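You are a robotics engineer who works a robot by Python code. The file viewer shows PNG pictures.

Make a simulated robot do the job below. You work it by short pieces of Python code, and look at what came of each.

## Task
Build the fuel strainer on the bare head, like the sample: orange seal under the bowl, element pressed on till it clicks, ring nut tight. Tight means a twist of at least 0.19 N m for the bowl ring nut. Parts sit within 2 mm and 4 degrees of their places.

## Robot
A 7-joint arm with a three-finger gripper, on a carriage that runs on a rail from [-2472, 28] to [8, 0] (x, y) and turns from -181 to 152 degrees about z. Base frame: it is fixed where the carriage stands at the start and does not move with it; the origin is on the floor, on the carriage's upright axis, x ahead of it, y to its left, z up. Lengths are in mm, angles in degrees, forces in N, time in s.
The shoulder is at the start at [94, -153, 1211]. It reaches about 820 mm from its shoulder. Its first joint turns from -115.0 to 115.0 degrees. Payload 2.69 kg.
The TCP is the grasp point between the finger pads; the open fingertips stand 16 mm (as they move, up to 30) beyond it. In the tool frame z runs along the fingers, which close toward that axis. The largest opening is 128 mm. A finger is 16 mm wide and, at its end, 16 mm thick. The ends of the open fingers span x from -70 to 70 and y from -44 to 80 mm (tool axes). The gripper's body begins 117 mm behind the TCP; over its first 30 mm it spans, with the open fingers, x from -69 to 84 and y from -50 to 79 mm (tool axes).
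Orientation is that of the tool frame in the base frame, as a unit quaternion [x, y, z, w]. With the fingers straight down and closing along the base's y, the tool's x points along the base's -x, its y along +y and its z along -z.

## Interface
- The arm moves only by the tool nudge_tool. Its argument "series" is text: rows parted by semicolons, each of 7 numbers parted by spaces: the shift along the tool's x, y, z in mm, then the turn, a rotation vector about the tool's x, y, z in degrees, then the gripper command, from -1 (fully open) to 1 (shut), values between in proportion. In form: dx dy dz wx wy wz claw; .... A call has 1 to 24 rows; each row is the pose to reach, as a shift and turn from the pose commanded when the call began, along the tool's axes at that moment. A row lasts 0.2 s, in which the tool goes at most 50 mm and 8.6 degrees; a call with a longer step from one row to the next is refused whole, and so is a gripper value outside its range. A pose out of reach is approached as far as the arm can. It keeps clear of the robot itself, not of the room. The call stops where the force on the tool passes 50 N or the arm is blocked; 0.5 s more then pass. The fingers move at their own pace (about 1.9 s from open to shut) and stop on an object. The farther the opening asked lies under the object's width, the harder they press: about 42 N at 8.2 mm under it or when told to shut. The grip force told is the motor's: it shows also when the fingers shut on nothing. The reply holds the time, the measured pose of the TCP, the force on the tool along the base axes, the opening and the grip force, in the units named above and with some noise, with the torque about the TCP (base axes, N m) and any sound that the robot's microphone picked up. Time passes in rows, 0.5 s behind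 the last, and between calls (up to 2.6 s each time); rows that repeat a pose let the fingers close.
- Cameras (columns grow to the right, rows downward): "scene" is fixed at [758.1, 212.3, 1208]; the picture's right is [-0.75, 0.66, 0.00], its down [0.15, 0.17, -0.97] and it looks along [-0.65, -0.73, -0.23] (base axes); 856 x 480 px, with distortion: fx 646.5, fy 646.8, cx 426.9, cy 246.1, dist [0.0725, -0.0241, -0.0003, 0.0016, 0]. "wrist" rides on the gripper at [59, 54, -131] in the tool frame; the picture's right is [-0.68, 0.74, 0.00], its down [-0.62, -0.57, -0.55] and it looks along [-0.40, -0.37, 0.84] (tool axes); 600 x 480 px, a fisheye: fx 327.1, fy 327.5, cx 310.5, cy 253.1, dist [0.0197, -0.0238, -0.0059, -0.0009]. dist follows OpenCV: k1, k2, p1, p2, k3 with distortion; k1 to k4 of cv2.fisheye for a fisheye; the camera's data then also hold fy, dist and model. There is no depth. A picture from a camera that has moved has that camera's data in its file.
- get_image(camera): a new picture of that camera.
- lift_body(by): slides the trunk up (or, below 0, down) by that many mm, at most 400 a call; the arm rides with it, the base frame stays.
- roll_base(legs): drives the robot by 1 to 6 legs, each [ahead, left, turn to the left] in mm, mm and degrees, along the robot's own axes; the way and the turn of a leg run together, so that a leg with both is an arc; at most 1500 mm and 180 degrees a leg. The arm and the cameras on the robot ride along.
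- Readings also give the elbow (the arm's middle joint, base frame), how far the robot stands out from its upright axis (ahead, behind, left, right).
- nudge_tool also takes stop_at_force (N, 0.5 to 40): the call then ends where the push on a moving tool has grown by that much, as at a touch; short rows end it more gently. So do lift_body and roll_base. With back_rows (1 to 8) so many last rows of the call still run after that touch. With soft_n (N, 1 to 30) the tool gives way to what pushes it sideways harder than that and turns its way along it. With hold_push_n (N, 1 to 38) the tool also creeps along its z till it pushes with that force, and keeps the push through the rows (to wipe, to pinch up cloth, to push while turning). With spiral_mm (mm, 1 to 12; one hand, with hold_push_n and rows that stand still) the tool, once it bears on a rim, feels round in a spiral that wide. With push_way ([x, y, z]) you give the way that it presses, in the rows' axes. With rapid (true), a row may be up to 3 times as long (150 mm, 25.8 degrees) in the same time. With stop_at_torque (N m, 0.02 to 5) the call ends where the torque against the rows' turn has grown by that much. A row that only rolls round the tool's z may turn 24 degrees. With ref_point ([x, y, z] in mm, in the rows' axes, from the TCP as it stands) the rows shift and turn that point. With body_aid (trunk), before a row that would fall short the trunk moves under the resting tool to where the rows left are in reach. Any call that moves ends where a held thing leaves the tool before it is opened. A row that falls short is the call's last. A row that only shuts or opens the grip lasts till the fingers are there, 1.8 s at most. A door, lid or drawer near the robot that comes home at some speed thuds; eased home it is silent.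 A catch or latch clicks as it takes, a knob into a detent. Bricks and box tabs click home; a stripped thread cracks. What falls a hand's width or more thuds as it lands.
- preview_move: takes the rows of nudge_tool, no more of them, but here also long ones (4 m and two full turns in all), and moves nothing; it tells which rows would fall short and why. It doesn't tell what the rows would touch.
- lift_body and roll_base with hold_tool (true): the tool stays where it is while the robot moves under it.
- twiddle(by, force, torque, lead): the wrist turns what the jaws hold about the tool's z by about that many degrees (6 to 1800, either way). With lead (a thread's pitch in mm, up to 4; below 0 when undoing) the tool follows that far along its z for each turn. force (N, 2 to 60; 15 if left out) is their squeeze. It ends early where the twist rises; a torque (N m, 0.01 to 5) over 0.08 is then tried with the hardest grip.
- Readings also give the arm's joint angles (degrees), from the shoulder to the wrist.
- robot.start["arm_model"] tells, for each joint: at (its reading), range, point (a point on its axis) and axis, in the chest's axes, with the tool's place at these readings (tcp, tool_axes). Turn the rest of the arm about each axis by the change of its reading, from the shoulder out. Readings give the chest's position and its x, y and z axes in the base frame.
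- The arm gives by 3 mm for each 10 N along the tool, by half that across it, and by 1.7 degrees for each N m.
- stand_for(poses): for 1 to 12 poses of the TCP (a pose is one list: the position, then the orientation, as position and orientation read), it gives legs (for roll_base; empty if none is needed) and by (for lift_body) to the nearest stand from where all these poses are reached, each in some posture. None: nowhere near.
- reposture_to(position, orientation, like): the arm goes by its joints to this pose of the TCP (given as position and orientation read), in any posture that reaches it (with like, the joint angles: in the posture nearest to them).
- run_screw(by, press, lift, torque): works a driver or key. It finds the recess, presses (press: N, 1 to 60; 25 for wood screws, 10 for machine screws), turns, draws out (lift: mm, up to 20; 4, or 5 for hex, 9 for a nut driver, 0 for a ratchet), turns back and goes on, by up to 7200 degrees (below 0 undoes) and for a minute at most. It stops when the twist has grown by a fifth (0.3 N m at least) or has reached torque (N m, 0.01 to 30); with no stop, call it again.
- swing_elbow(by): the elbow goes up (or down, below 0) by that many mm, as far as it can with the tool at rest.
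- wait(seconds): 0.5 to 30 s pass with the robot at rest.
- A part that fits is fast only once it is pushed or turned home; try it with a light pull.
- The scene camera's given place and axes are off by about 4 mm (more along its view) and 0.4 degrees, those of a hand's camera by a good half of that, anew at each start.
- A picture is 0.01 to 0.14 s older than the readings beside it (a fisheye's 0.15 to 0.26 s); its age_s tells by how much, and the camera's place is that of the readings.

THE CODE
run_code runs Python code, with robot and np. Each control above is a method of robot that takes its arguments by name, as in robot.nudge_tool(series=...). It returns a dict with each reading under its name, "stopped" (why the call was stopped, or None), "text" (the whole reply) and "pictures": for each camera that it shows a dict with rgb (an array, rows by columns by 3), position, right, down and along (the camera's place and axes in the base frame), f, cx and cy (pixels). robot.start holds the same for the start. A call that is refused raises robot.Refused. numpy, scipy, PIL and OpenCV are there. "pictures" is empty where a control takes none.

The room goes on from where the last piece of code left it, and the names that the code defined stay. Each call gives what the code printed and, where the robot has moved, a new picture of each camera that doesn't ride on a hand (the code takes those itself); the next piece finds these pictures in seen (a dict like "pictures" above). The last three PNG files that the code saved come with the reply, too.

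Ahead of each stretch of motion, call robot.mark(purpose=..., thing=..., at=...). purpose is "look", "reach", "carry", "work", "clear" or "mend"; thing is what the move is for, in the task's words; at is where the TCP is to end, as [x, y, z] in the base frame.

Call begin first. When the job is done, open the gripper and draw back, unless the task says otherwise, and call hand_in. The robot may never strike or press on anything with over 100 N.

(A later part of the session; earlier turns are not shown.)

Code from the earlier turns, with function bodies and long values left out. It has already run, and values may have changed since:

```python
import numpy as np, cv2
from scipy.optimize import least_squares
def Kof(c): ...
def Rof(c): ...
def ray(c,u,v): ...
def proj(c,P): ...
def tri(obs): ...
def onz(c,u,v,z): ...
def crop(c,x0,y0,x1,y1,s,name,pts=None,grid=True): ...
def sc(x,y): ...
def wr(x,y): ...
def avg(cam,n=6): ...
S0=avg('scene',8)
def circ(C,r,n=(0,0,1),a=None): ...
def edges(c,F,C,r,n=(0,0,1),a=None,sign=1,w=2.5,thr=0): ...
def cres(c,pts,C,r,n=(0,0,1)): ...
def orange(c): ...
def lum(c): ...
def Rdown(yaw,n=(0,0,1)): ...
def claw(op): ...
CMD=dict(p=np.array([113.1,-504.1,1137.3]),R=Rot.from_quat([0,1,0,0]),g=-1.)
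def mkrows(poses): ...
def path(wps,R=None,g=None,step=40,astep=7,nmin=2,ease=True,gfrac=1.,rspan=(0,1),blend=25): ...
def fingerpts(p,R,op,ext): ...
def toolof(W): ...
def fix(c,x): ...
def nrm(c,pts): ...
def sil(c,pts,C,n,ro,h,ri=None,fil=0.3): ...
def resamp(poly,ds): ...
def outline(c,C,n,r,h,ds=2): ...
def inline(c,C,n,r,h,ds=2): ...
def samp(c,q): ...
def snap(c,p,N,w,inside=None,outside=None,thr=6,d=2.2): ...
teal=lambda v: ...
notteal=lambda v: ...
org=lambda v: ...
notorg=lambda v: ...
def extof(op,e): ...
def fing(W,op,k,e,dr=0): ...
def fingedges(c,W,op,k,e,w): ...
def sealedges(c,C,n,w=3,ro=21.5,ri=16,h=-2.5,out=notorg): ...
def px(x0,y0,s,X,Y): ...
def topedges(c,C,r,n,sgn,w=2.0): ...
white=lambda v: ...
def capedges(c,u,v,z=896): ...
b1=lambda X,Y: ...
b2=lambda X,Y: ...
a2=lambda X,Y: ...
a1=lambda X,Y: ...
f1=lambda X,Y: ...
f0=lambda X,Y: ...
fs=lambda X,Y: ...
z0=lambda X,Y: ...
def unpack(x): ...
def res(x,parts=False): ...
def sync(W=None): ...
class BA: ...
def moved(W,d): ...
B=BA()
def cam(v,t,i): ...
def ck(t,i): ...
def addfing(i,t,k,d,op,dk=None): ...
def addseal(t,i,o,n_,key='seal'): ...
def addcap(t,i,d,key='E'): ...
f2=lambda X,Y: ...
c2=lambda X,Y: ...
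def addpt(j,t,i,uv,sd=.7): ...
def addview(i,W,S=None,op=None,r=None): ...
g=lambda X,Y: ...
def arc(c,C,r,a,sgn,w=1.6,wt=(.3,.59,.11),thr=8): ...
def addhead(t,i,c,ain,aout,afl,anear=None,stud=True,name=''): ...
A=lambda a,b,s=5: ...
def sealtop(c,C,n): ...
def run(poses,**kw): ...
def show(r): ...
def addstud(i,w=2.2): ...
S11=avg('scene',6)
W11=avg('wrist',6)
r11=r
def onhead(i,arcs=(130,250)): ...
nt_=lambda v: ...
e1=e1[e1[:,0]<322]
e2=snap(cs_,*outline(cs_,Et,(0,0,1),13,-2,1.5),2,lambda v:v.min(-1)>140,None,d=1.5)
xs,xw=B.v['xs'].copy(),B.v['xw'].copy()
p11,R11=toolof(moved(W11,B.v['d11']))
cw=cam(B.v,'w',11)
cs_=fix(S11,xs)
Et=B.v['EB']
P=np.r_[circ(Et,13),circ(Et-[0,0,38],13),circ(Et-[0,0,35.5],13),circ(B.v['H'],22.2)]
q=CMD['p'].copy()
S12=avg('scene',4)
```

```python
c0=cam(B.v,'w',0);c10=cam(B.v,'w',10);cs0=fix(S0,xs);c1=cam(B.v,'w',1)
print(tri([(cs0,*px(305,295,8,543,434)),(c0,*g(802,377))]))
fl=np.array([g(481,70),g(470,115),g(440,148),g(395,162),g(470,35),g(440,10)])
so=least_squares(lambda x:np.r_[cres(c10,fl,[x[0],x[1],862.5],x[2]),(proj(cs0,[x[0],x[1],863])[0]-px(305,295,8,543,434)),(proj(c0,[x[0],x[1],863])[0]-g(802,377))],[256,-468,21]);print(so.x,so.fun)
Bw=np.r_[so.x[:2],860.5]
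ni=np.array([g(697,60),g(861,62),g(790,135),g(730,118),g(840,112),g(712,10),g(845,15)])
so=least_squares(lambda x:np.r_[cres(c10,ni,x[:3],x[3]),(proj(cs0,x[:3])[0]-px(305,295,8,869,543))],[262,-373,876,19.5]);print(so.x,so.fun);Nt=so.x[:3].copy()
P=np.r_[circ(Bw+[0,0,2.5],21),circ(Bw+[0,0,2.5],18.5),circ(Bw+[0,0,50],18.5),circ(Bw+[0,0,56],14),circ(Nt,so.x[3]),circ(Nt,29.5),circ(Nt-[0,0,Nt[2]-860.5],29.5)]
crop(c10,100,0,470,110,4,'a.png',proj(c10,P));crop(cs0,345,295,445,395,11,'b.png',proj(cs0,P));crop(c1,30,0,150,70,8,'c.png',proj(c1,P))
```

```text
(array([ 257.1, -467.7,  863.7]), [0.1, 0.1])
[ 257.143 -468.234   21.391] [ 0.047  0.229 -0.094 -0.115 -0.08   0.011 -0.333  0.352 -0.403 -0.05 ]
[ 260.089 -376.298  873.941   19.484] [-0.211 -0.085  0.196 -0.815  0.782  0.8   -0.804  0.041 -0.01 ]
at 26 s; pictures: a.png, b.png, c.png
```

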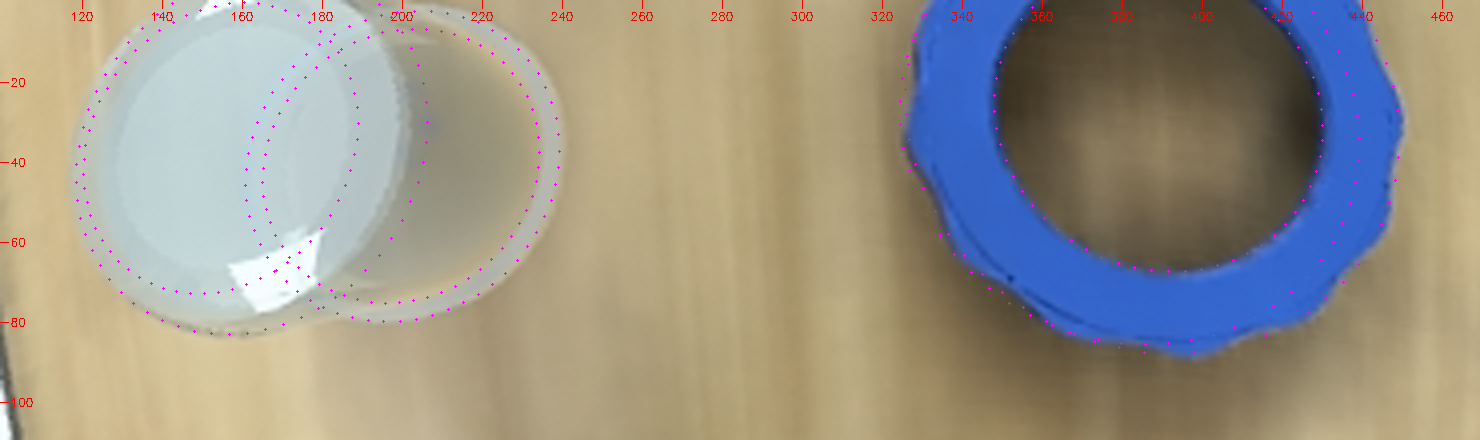

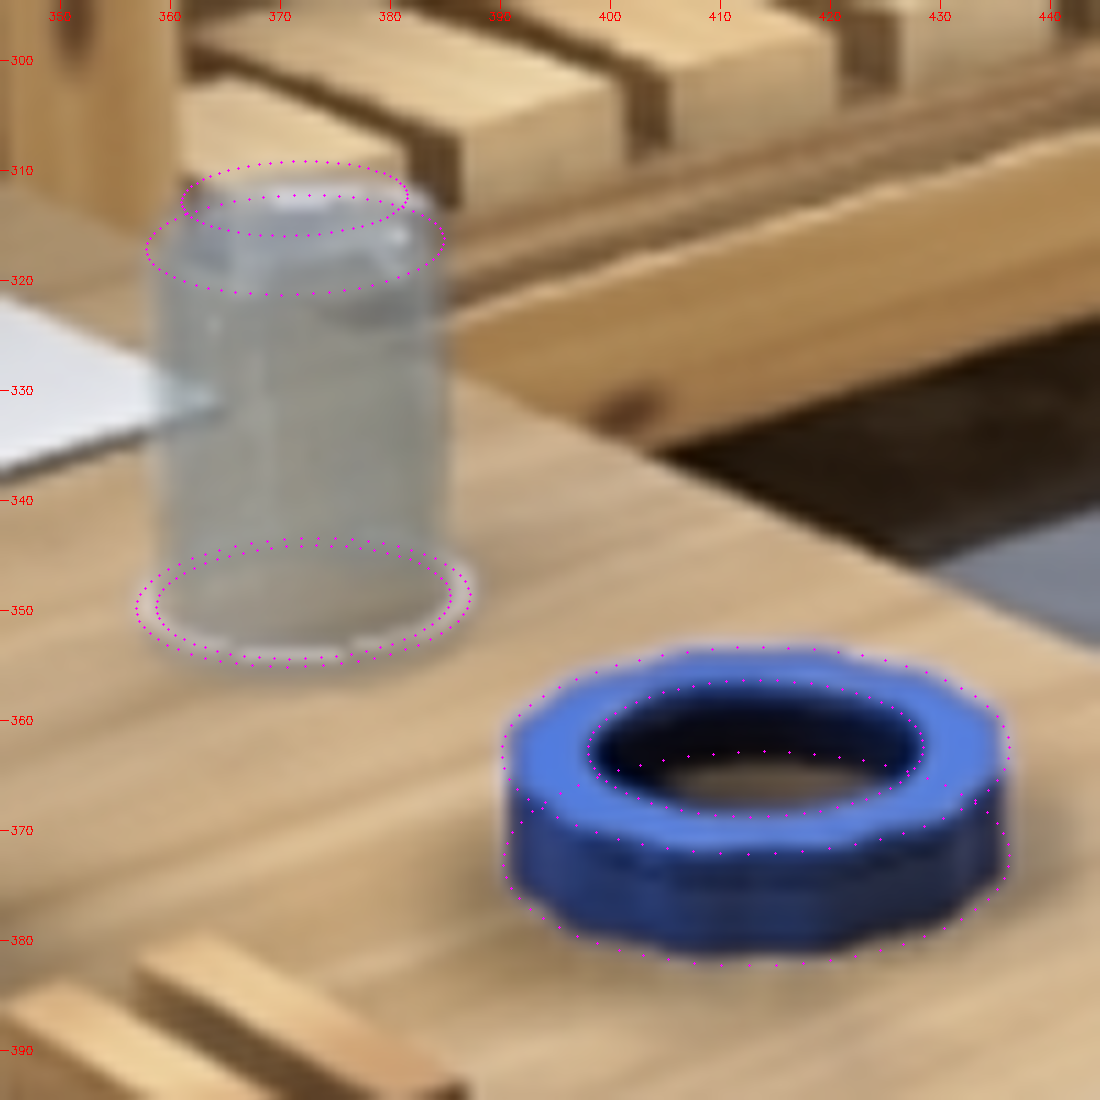

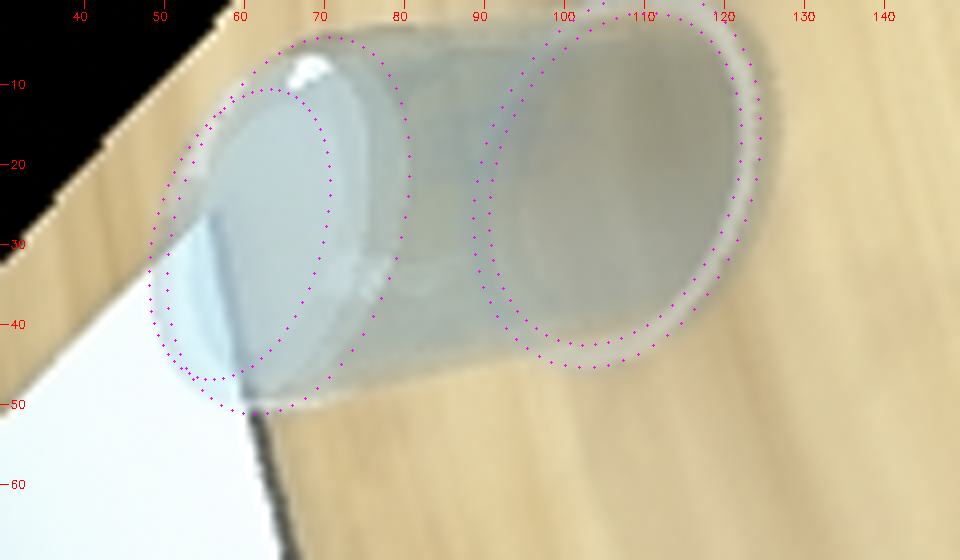

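```python
CMD['p']=np.array([468.6,-390.1,948.4])
robot.mark(purpose='clear',thing='element',at=[468.4,-389.9,988])
r=run([(CMD['p'].copy(),Rdown(39),claw(33))])
ps=path([[468.6,-390.1,996],[Bw[0],Bw[1],975],[Bw[0],Bw[1],909]],Rdown(39),claw(53),step=30,blend=20,gfrac=.5)
pv=robot.preview_move(series=mkrows(ps))['text'];print(pv)
if pv.startswith('every row'):
    robot.mark(purpose='reach',thing='bowl',at=[257.1,-468.2,909])
    r=run(ps);r=robot.wait(seconds=.5);show(r)
S13=avg('scene',6);W13=avg('wrist',6);r13=r
crop(W13,0,0,600,480,2,'a.png');crop(S13,215,280,445,420,6,'b.png');crop(W13,230,135,390,295,7,'c.png')
```

```text
{'stopped': None, 'time': 26.8, 'position': [470.2, -390.1, 949.6], 'orientation': [-0.331, 0.944, 0.002, 0.0], 'ft_force': [-0.1, -0.4, 0.1], 'mean force': [-1.01, 1.02, -1.12], 'ft_torque': [0.02, 0.01, -0.02], 'opening': 32.7, 'gripper_force': 0.0, 'joint angles': [45.4, -2.4, 49.1, 93.3, -11.4, 43.8, -93.0], "joints allow a turn about the tool's z of": [280.0, -80.0]}
every row is in reach
{'stopped': None, 'time': 29.7, 'position': [256.1, -467.1, 908.0], 'orientation': [-0.332, 0.943, 0.001, 0.001], 'ft_force': [0.3, -0.3, -0.4], 'ft_torque': [0.0, -0.01, 0.0], 'opening': 52.5, 'gripper_force': 0.1, 'joint angles': [63.7, 5.2, 48.2, 111.5, -5.6, 23.4, -113.9], "joints allow a turn about the tool's z of": [300.0, -60.0]}
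{'stopped': None, 'time': 30.2, 'position': [257.4, -467.7, 909.5], 'orientation': [-0.333, 0.943, 0.0, 0.001], 'ft_force': [-0.5, 0.9, -0.3], 'mean force': [-0.43, 0.09, 0.0], 'ft_torque': [-0.01, 0.0, -0.01], 'opening': 52.5, 'gripper_force': 0.0, 'joint angles': [63.7, 5.1, 48.2, 111.5, -5.6, 23.5, -114.0]}
at 30 s; pictures: scene, a.png, b.png, c.png
```

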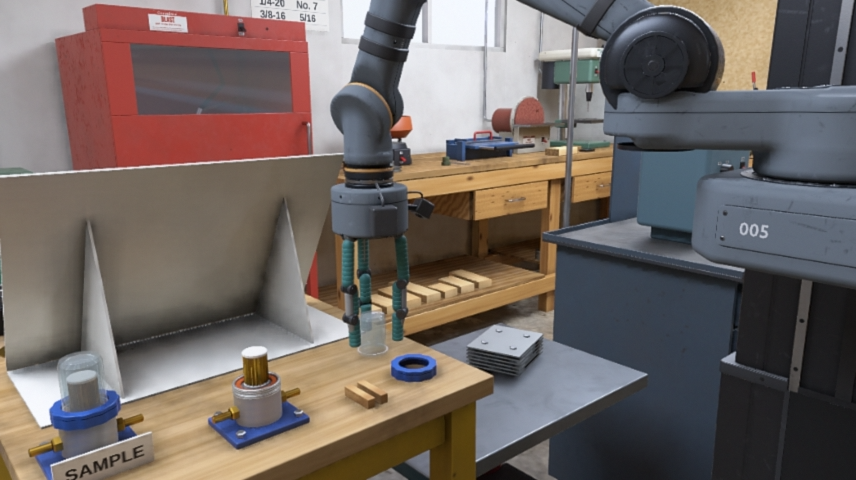

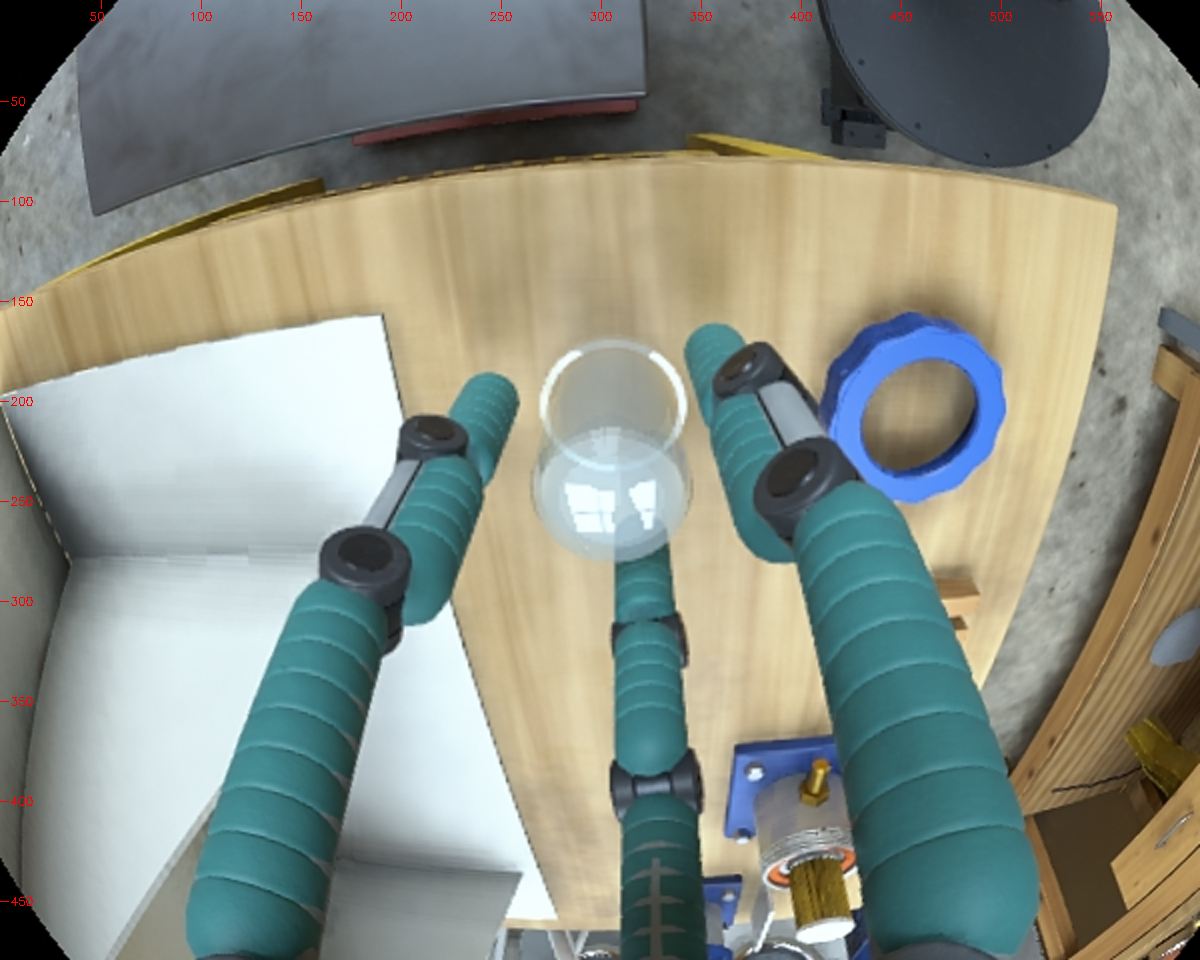

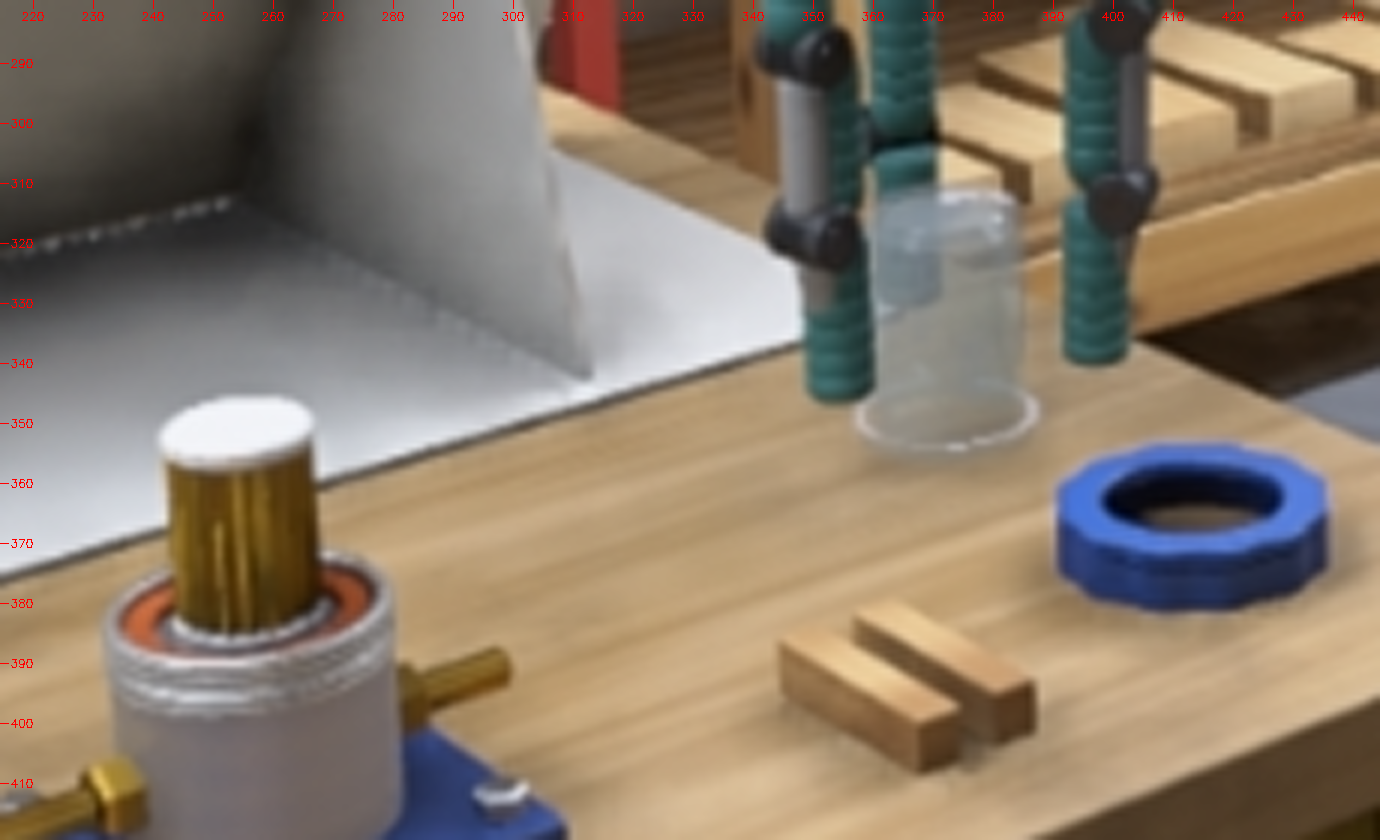

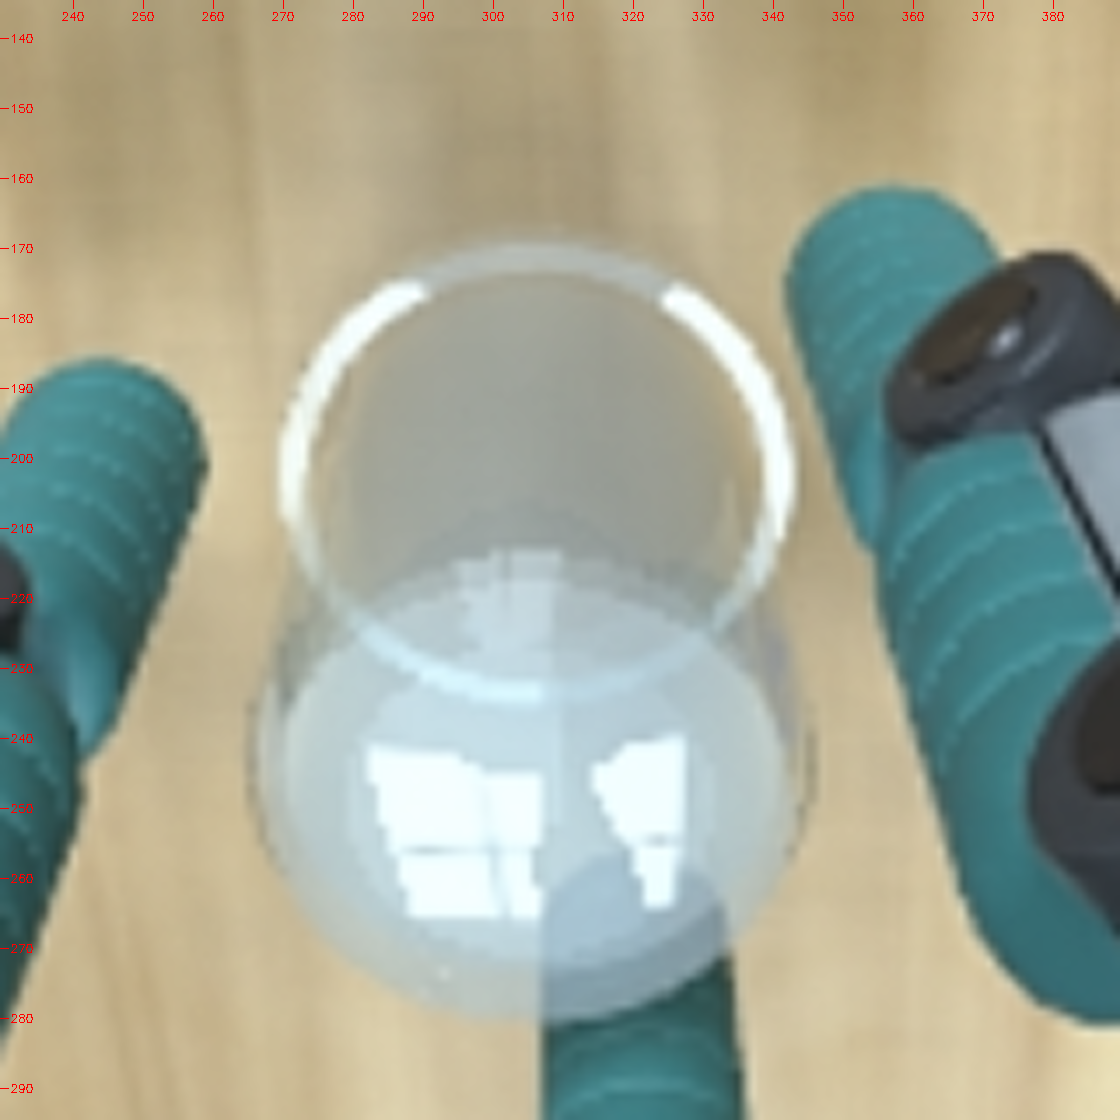

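```python
addview(13,W13,S13,52.5,r13)
for j,uv in {6:g(383,314),5:g(1118,206),7:g(557,919),11:g(755,771)}.items(): addpt(j,'w',13,uv,1.2)
B.solve(['d13']);c13=cam(B.v,'w',13);p13,R13=toolof(moved(W13,B.v['d13']));fc=onz(c13,306.4,202.6,863.3);print(p13,fc)
CMD['p']=p13.copy();q=np.r_[fc[:2],p13[2]]
r=run([(q,Rdown(39),claw(45)),(q,Rdown(39),claw(33))])
if 34<r['opening']<40 and r['gripper_force']>8:
    H=B.v['H'].copy()
    robot.mark(purpose='carry',thing='bowl',at=[468.4,-389.9,956.5])
    r=run(path([q+[0,0,70],[H[0]-60,H[1]-22,1012],[H[0]-.7,H[1],1012],[H[0]-.7,H[1],996]],step=28,blend=35))
    r=run([(np.array([H[0]-.7,H[1],z]),Rdown(39),CMD['g']) for z in np.linspace(991,964,7)],stop_at_force=3)
    r=robot.wait(seconds=.5);show(r)
S14=avg('scene',6);W14=avg('wrist',6);r14=r
crop(W14,230,125,390,285,7,'a.png');crop(S14,205,310,305,410,10,'b.png')
```

```text
[ 256.093 -467.587  909.309] [ 256.4 -468.   863.3]
{'stopped': None, 'time': 31.1, 'position': [257.9, -469.6, 909.0], 'orientation': [-0.332, 0.943, 0.001, 0.001], 'ft_force': [-0.2, -0.9, 0.9], 'ft_torque': [0.03, -0.01, -0.03], 'opening': 36.6, 'gripper_force': 14.2, 'joint angles': [63.7, 5.0, 48.4, 111.0, -5.7, 24.0, -114.0], "joints allow a turn about the tool's z of": [300.0, -60.0]}
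{'stopped': None, 'time': 34.0, 'position': [468.6, -392.1, 995.6], 'orientation': [-0.332, 0.943, 0.001, 0.001], 'ft_force': [-0.2, -0.3, -0.8], 'ft_torque': [-0.02, -0.03, 0.02], 'opening': 36.6, 'gripper_force': 12.7, 'joint angles': [45.5, -2.2, 42.9, 92.7, -13.4, 51.8, -95.9], "joints allow a turn about the tool's z of": [290.0, -80.0]}
{'stopped': None, 'time': 35.9, 'position': [470.2, -390.0, 963.5], 'orientation': [-0.332, 0.943, 0.001, 0.001], 'ft_force': [0.4, 0.6, 0.1], 'ft_torque': [0.01, 0.0, 0.0], 'opening': 36.6, 'gripper_force': 13.4, 'joint angles': [45.2, -2.0, 46.8, 93.5, -11.8, 46.2, -94.2], "joints allow a turn about the tool's z of": [280.0, -80.0]}
{'stopped': None, 'time': 36.4, 'position': [470.2, -390.0, 963.3], 'orientation': [-0.332, 0.943, 0.001, 0.0], 'ft_force': [0.3, 0.4, -1.0], 'mean force': [-0.11, 0.22, 0.03], 'ft_torque': [0.01, -0.03, 0.02], 'opening': 36.6, 'gripper_force': 13.6, 'joint angles': [45.2, -2.0, 46.8, 93.5, -11.8, 46.2, -94.2]}
at 36 s; pictures: scene, a.png, b.png
```

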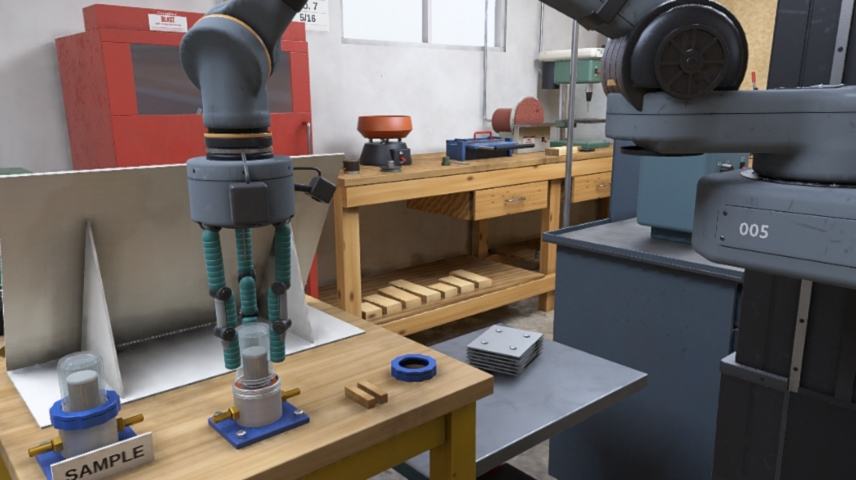

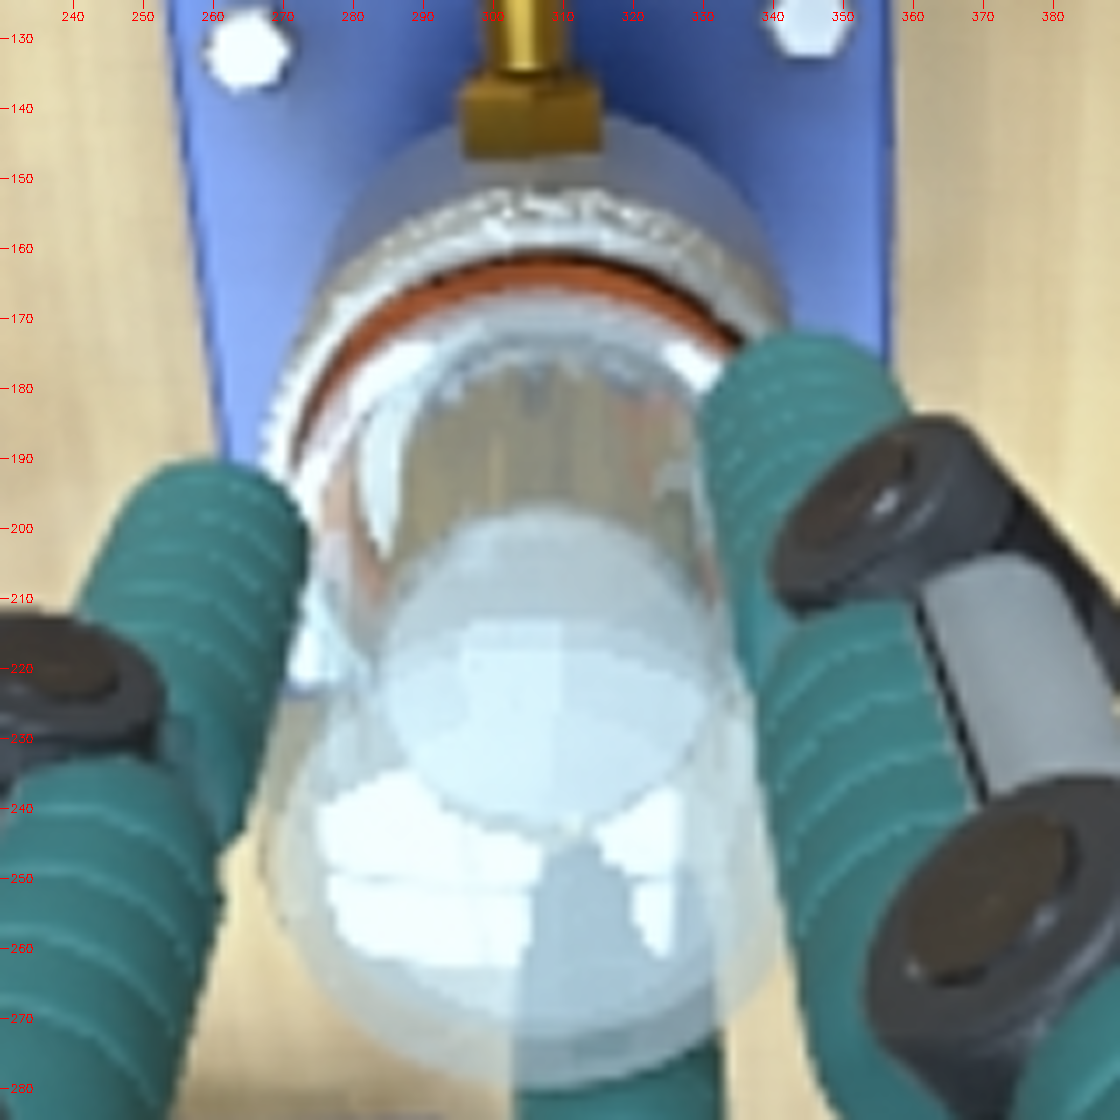

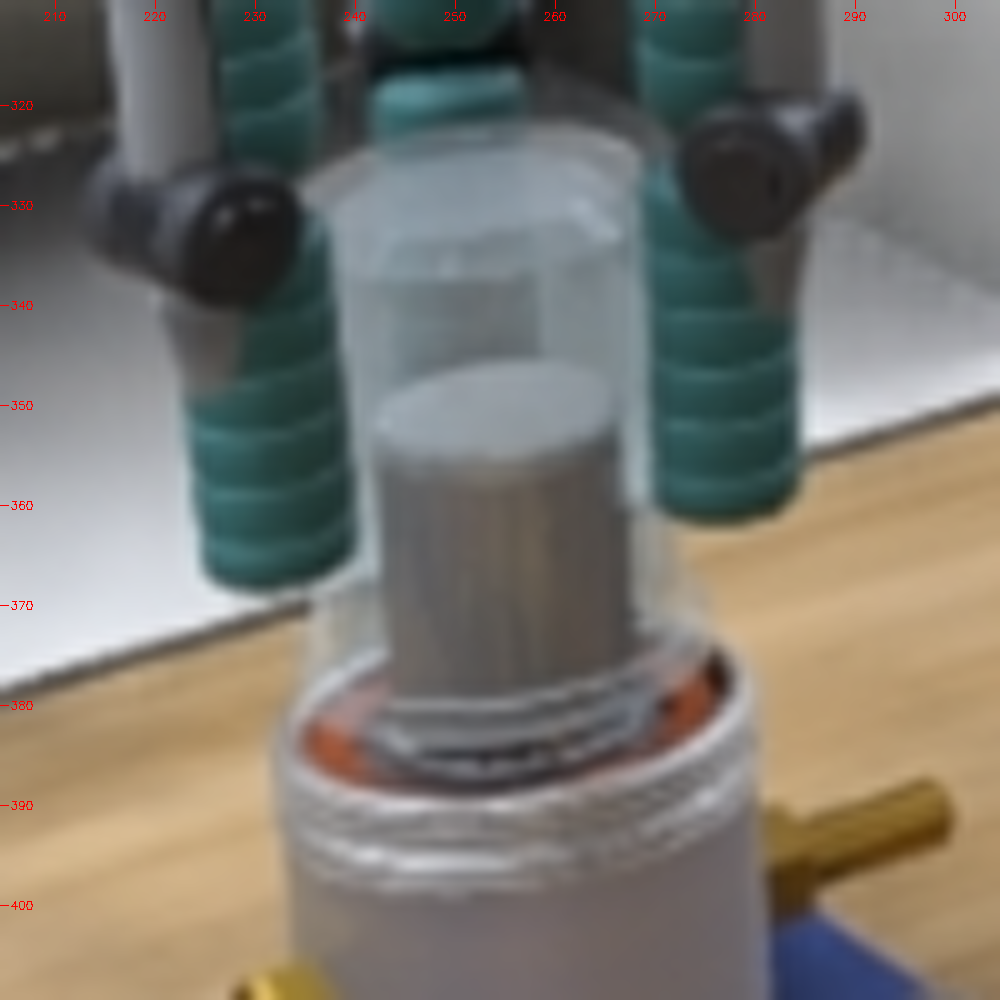

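```python
addview(14,W14,S14,36.6,r14);addpt(11,'w',14,px(230,125,7,247,50));addpt(9,'w',14,px(230,125,7,808,21));B.solve(['d14'])
cw=cam(B.v,'w',14);C=B.v['sealD'];o=topedges(cw,C,21.4,np.r_[B.v['nsealD'],1],1,1.6);o=o[(o[:,1]<185)&(o[:,0]<332)]
B.add('sealDw14',ck('w',14),lambda v:cres(cam(v,'w',14),o14,v['sealD'],21.35,np.r_[v['nsealD'],1])/1.2);o14=o
B.solve(['d14']);B.rms('14');cw=cam(B.v,'w',14);p14,R14=toolof(moved(W14,B.v['d14']));fcen=p14+R14.apply([0,0,46]);print(p14,fcen,B.v['H'],(R14*Rdown(39).inv()).as_rotvec(degrees=True))
P=np.r_[circ(fcen,21.4),circ(fcen,19),circ(B.v['H'],22.2),circ(np.r_[B.v['H'][:2],943.6],13)]
crop(cw,250,145,370,275,8,'a.png',proj(cw,P));crop(S14,215,320,295,400,13,'b.png',proj(fix(S14,xs),P))
```

```text
{'fs14_0': 0.38, 'fs14_1': 0.35, 'p11w14': 0.45, 'p9w14': 0.08, 'sealDw14': 0.28}
[ 469.181 -390.165  964.639] [ 469.214 -390.019  918.639] [ 468.411 -389.866  909.586] [ 0.183 -0.041 -0.154]
at 36 s; pictures: a.png, b.png
```

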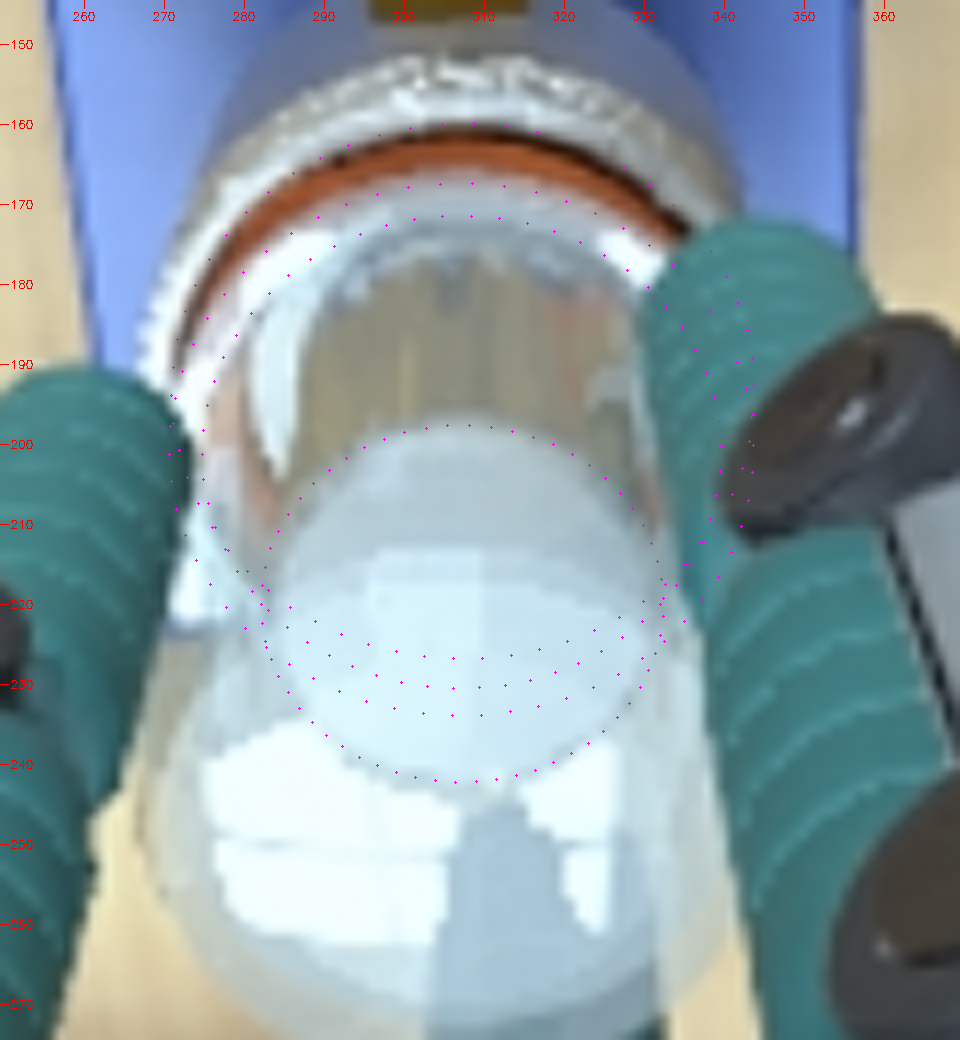

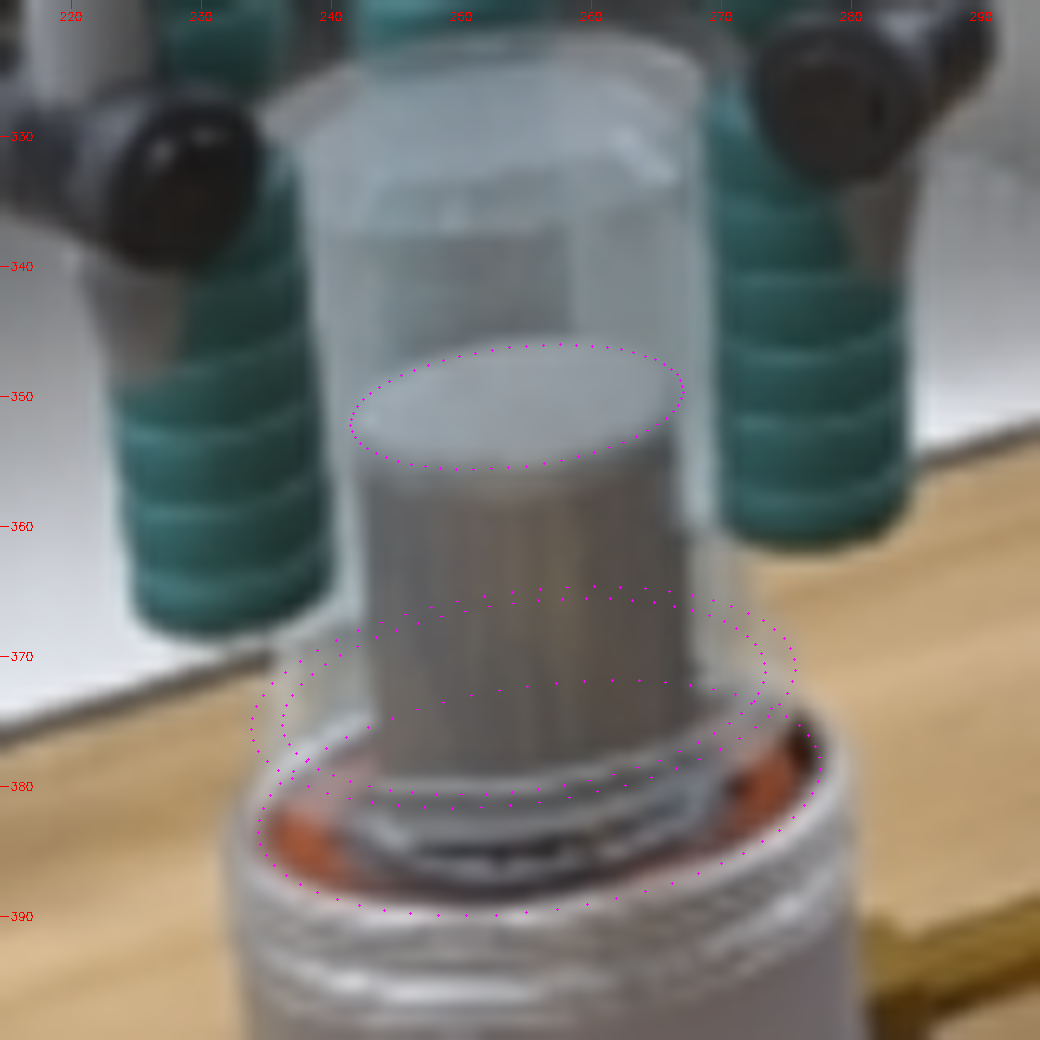

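```python
CMD['p']=p14.copy();q=p14+[-.8,.15,0]
r=run([(q-[0,0,h],Rdown(39),CMD['g']) for h in (1.5,3.5,5.5,7,8.5,10,11)],stop_at_force=3)
r=robot.wait(seconds=.5);show(r)
S15=avg('scene',6);W15=avg('wrist',6);r15=r
addview(15,W15,S15,36.6,r15);B.solve(['d15']);cw=cam(B.v,'w',15)
def bolt(i,j):
    c=cam(B.v,'w',i);P=B.v[f'P{j}'];u=proj(c,P)[0]
    for _ in range(2):
        C=onz(c,*u,P[2]);u0=proj(c,C)[0];e=arc(c,C,3.6,A(0,350,10),-1,w=3);so=least_squares(lambda x:cres(c,e-x[:2],C,x[2]),[0,0,3.6],loss='soft_l1');u=u0+so.x[:2]
    addpt(j,'w',i,u);return u
bs=[bolt(15,9),bolt(15,11)];B.solve(['d15']);B.rms('15');cw=cam(B.v,'w',15);p15,R15=toolof(moved(W15,B.v['d15']));print(p15)
P=np.r_[circ(B.v['H'],22.2)]
crop(cw,245,125,375,275,7,'a.png',np.r_[proj(cw,P),bs]);crop(S15,215,320,295,400,13,'b.png')
```

```text
{'stopped': "stopped in row 6: the force on the tool changed by as much as was asked; the commanded pose now lies on the row's line, as far along as the tool got", 'time': 38.1, 'position': [468.4, -391.7, 957.2], 'orientation': [-0.332, 0.943, 0.001, 0.002], 'ft_force': [0.1, 0.5, 0.2], 'ft_torque': [0.02, -0.05, 0.01], 'opening': 36.6, 'gripper_force': 13.2, 'joint angles': [45.2, -1.9, 47.8, 93.7, -11.3, 44.8, -94.0], "joints allow a turn about the tool's z of": [280.0, -80.0]}
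{'stopped': None, 'time': 38.6, 'position': [468.4, -391.8, 957.3], 'orientation': [-0.333, 0.943, 0.002, 0.002], 'ft_force': [1.7, 1.0, 1.6], 'mean force': [0.88, 0.98, 0.13], 'ft_torque': [0.07, -0.08, 0.03], 'opening': 36.6, 'gripper_force': 12.9, 'joint angles': [45.3, -1.9, 47.8, 93.7, -11.2, 44.8, -94.3]}
{'fs15_0': 0.28, 'fs15_1': 0.3, 'p9w15': 0.05, 'p11w15': 0.35}
[ 468.053 -390.972  957.211]
at 39 s; pictures: scene, a.png, b.png
```

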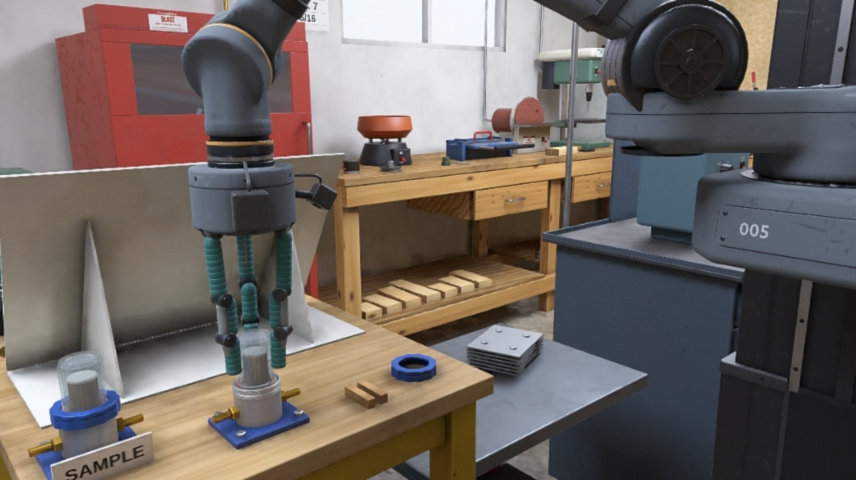

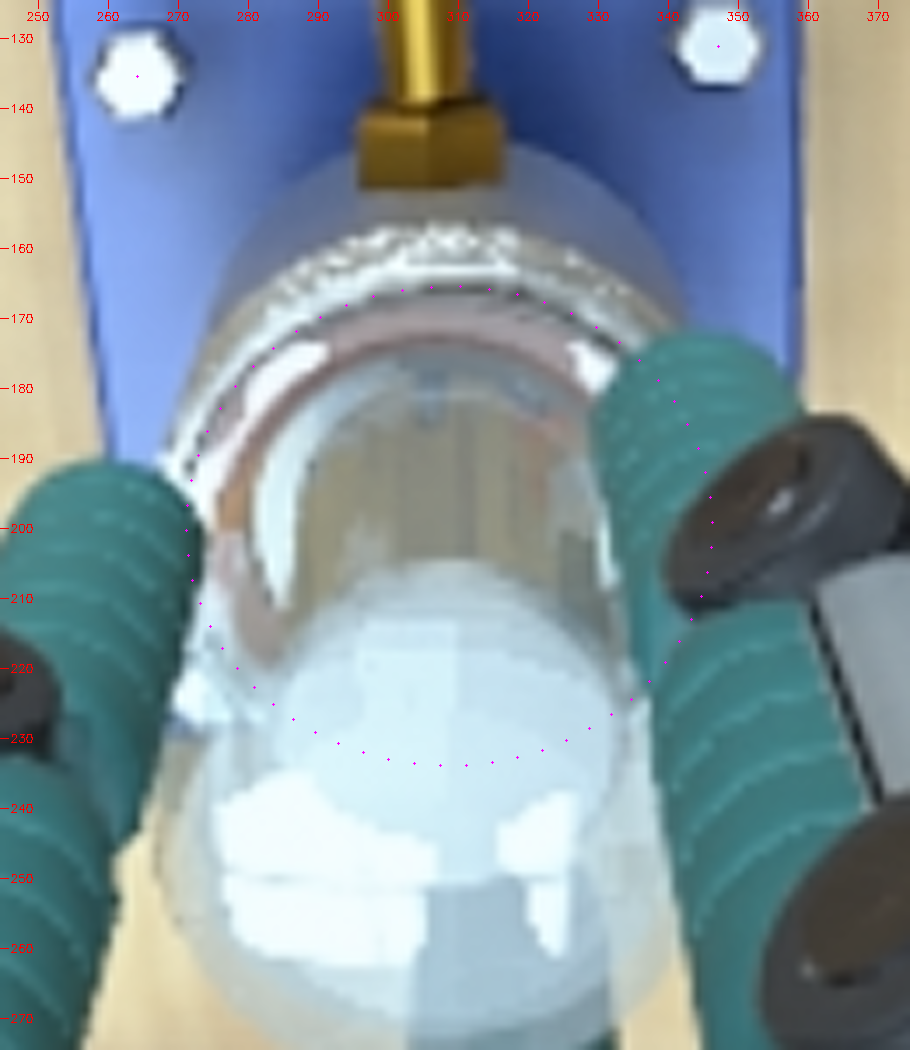

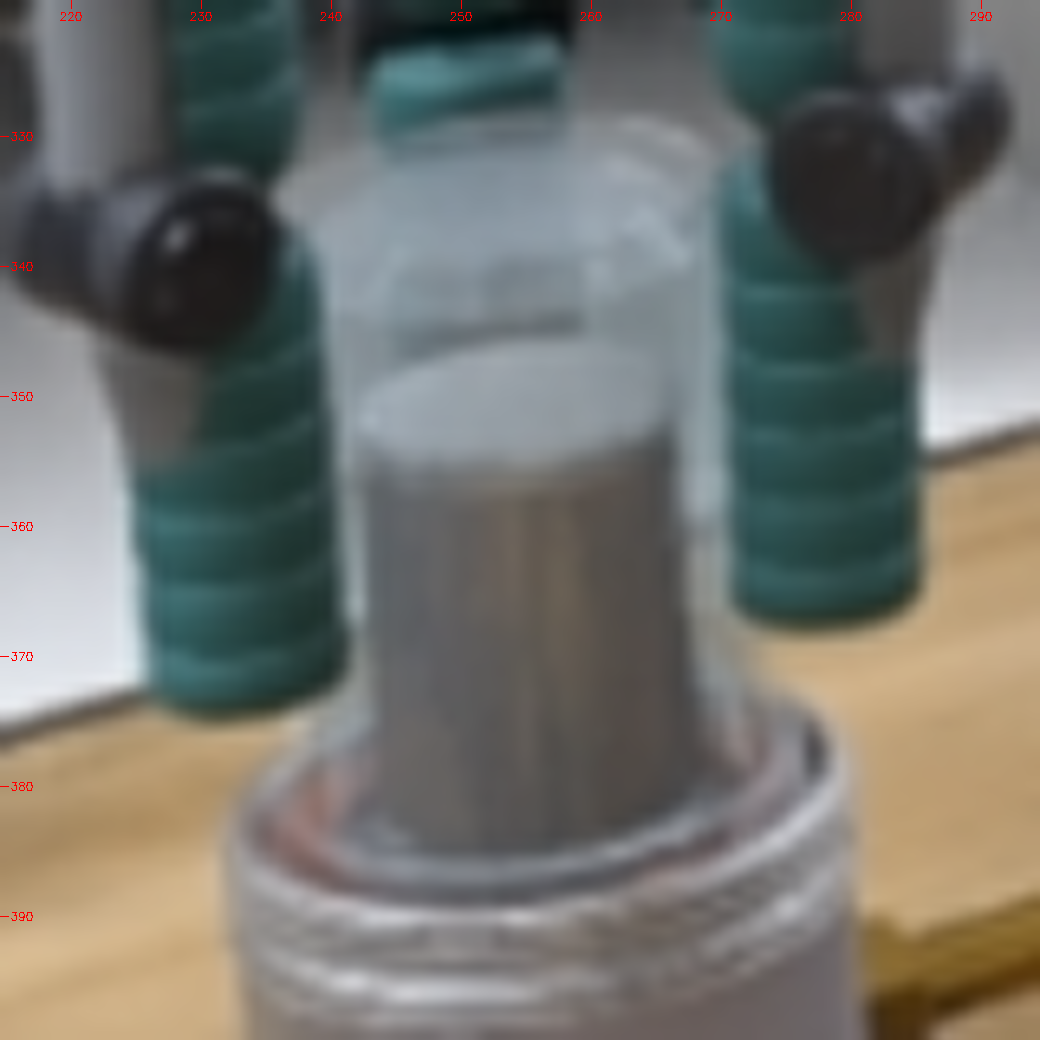

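```python
CMD['p']=p15.copy();q=p15+[.3,1.0,0]
r=run([(q-[0,0,h],Rdown(39),CMD['g']) for h in (0,.6,1.4,1.4,1.4)])
S16=avg('scene',6);W16=avg('wrist',6);r16=r
addview(16,W16,S16,36.6,r16);B.solve(['d16']);bs=[bolt(16,9),bolt(16,11)];B.solve(['d16']);B.rms('16');cw=cam(B.v,'w',16);p16,R16=toolof(moved(W16,B.v['d16']));print(p16)
crop(cw,245,125,375,275,7,'a.png',np.r_[proj(cw,P),bs]);crop(S16,215,320,295,400,13,'b.png')
```

```text
{'stopped': None, 'time': 39.7, 'position': [468.7, -391.4, 957.2], 'orientation': [-0.332, 0.943, 0.001, 0.002], 'ft_force': [0.3, -0.4, 2.4], 'mean force': [-0.25, 0.31, 2.29], 'ft_torque': [-0.02, -0.06, -0.05], 'opening': 36.6, 'gripper_force': 13.2, 'joint angles': [45.2, -1.9, 47.8, 93.8, -11.3, 44.6, -94.0], "joints allow a turn about the tool's z of": [280.0, -80.0]}
{'fs16_0': 0.28, 'fs16_1': 0.31, 'p9w16': 0.13, 'p11w16': 0.27}
[ 468.382 -390.584  957.182]
at 40 s; pictures: scene, a.png, b.png
```

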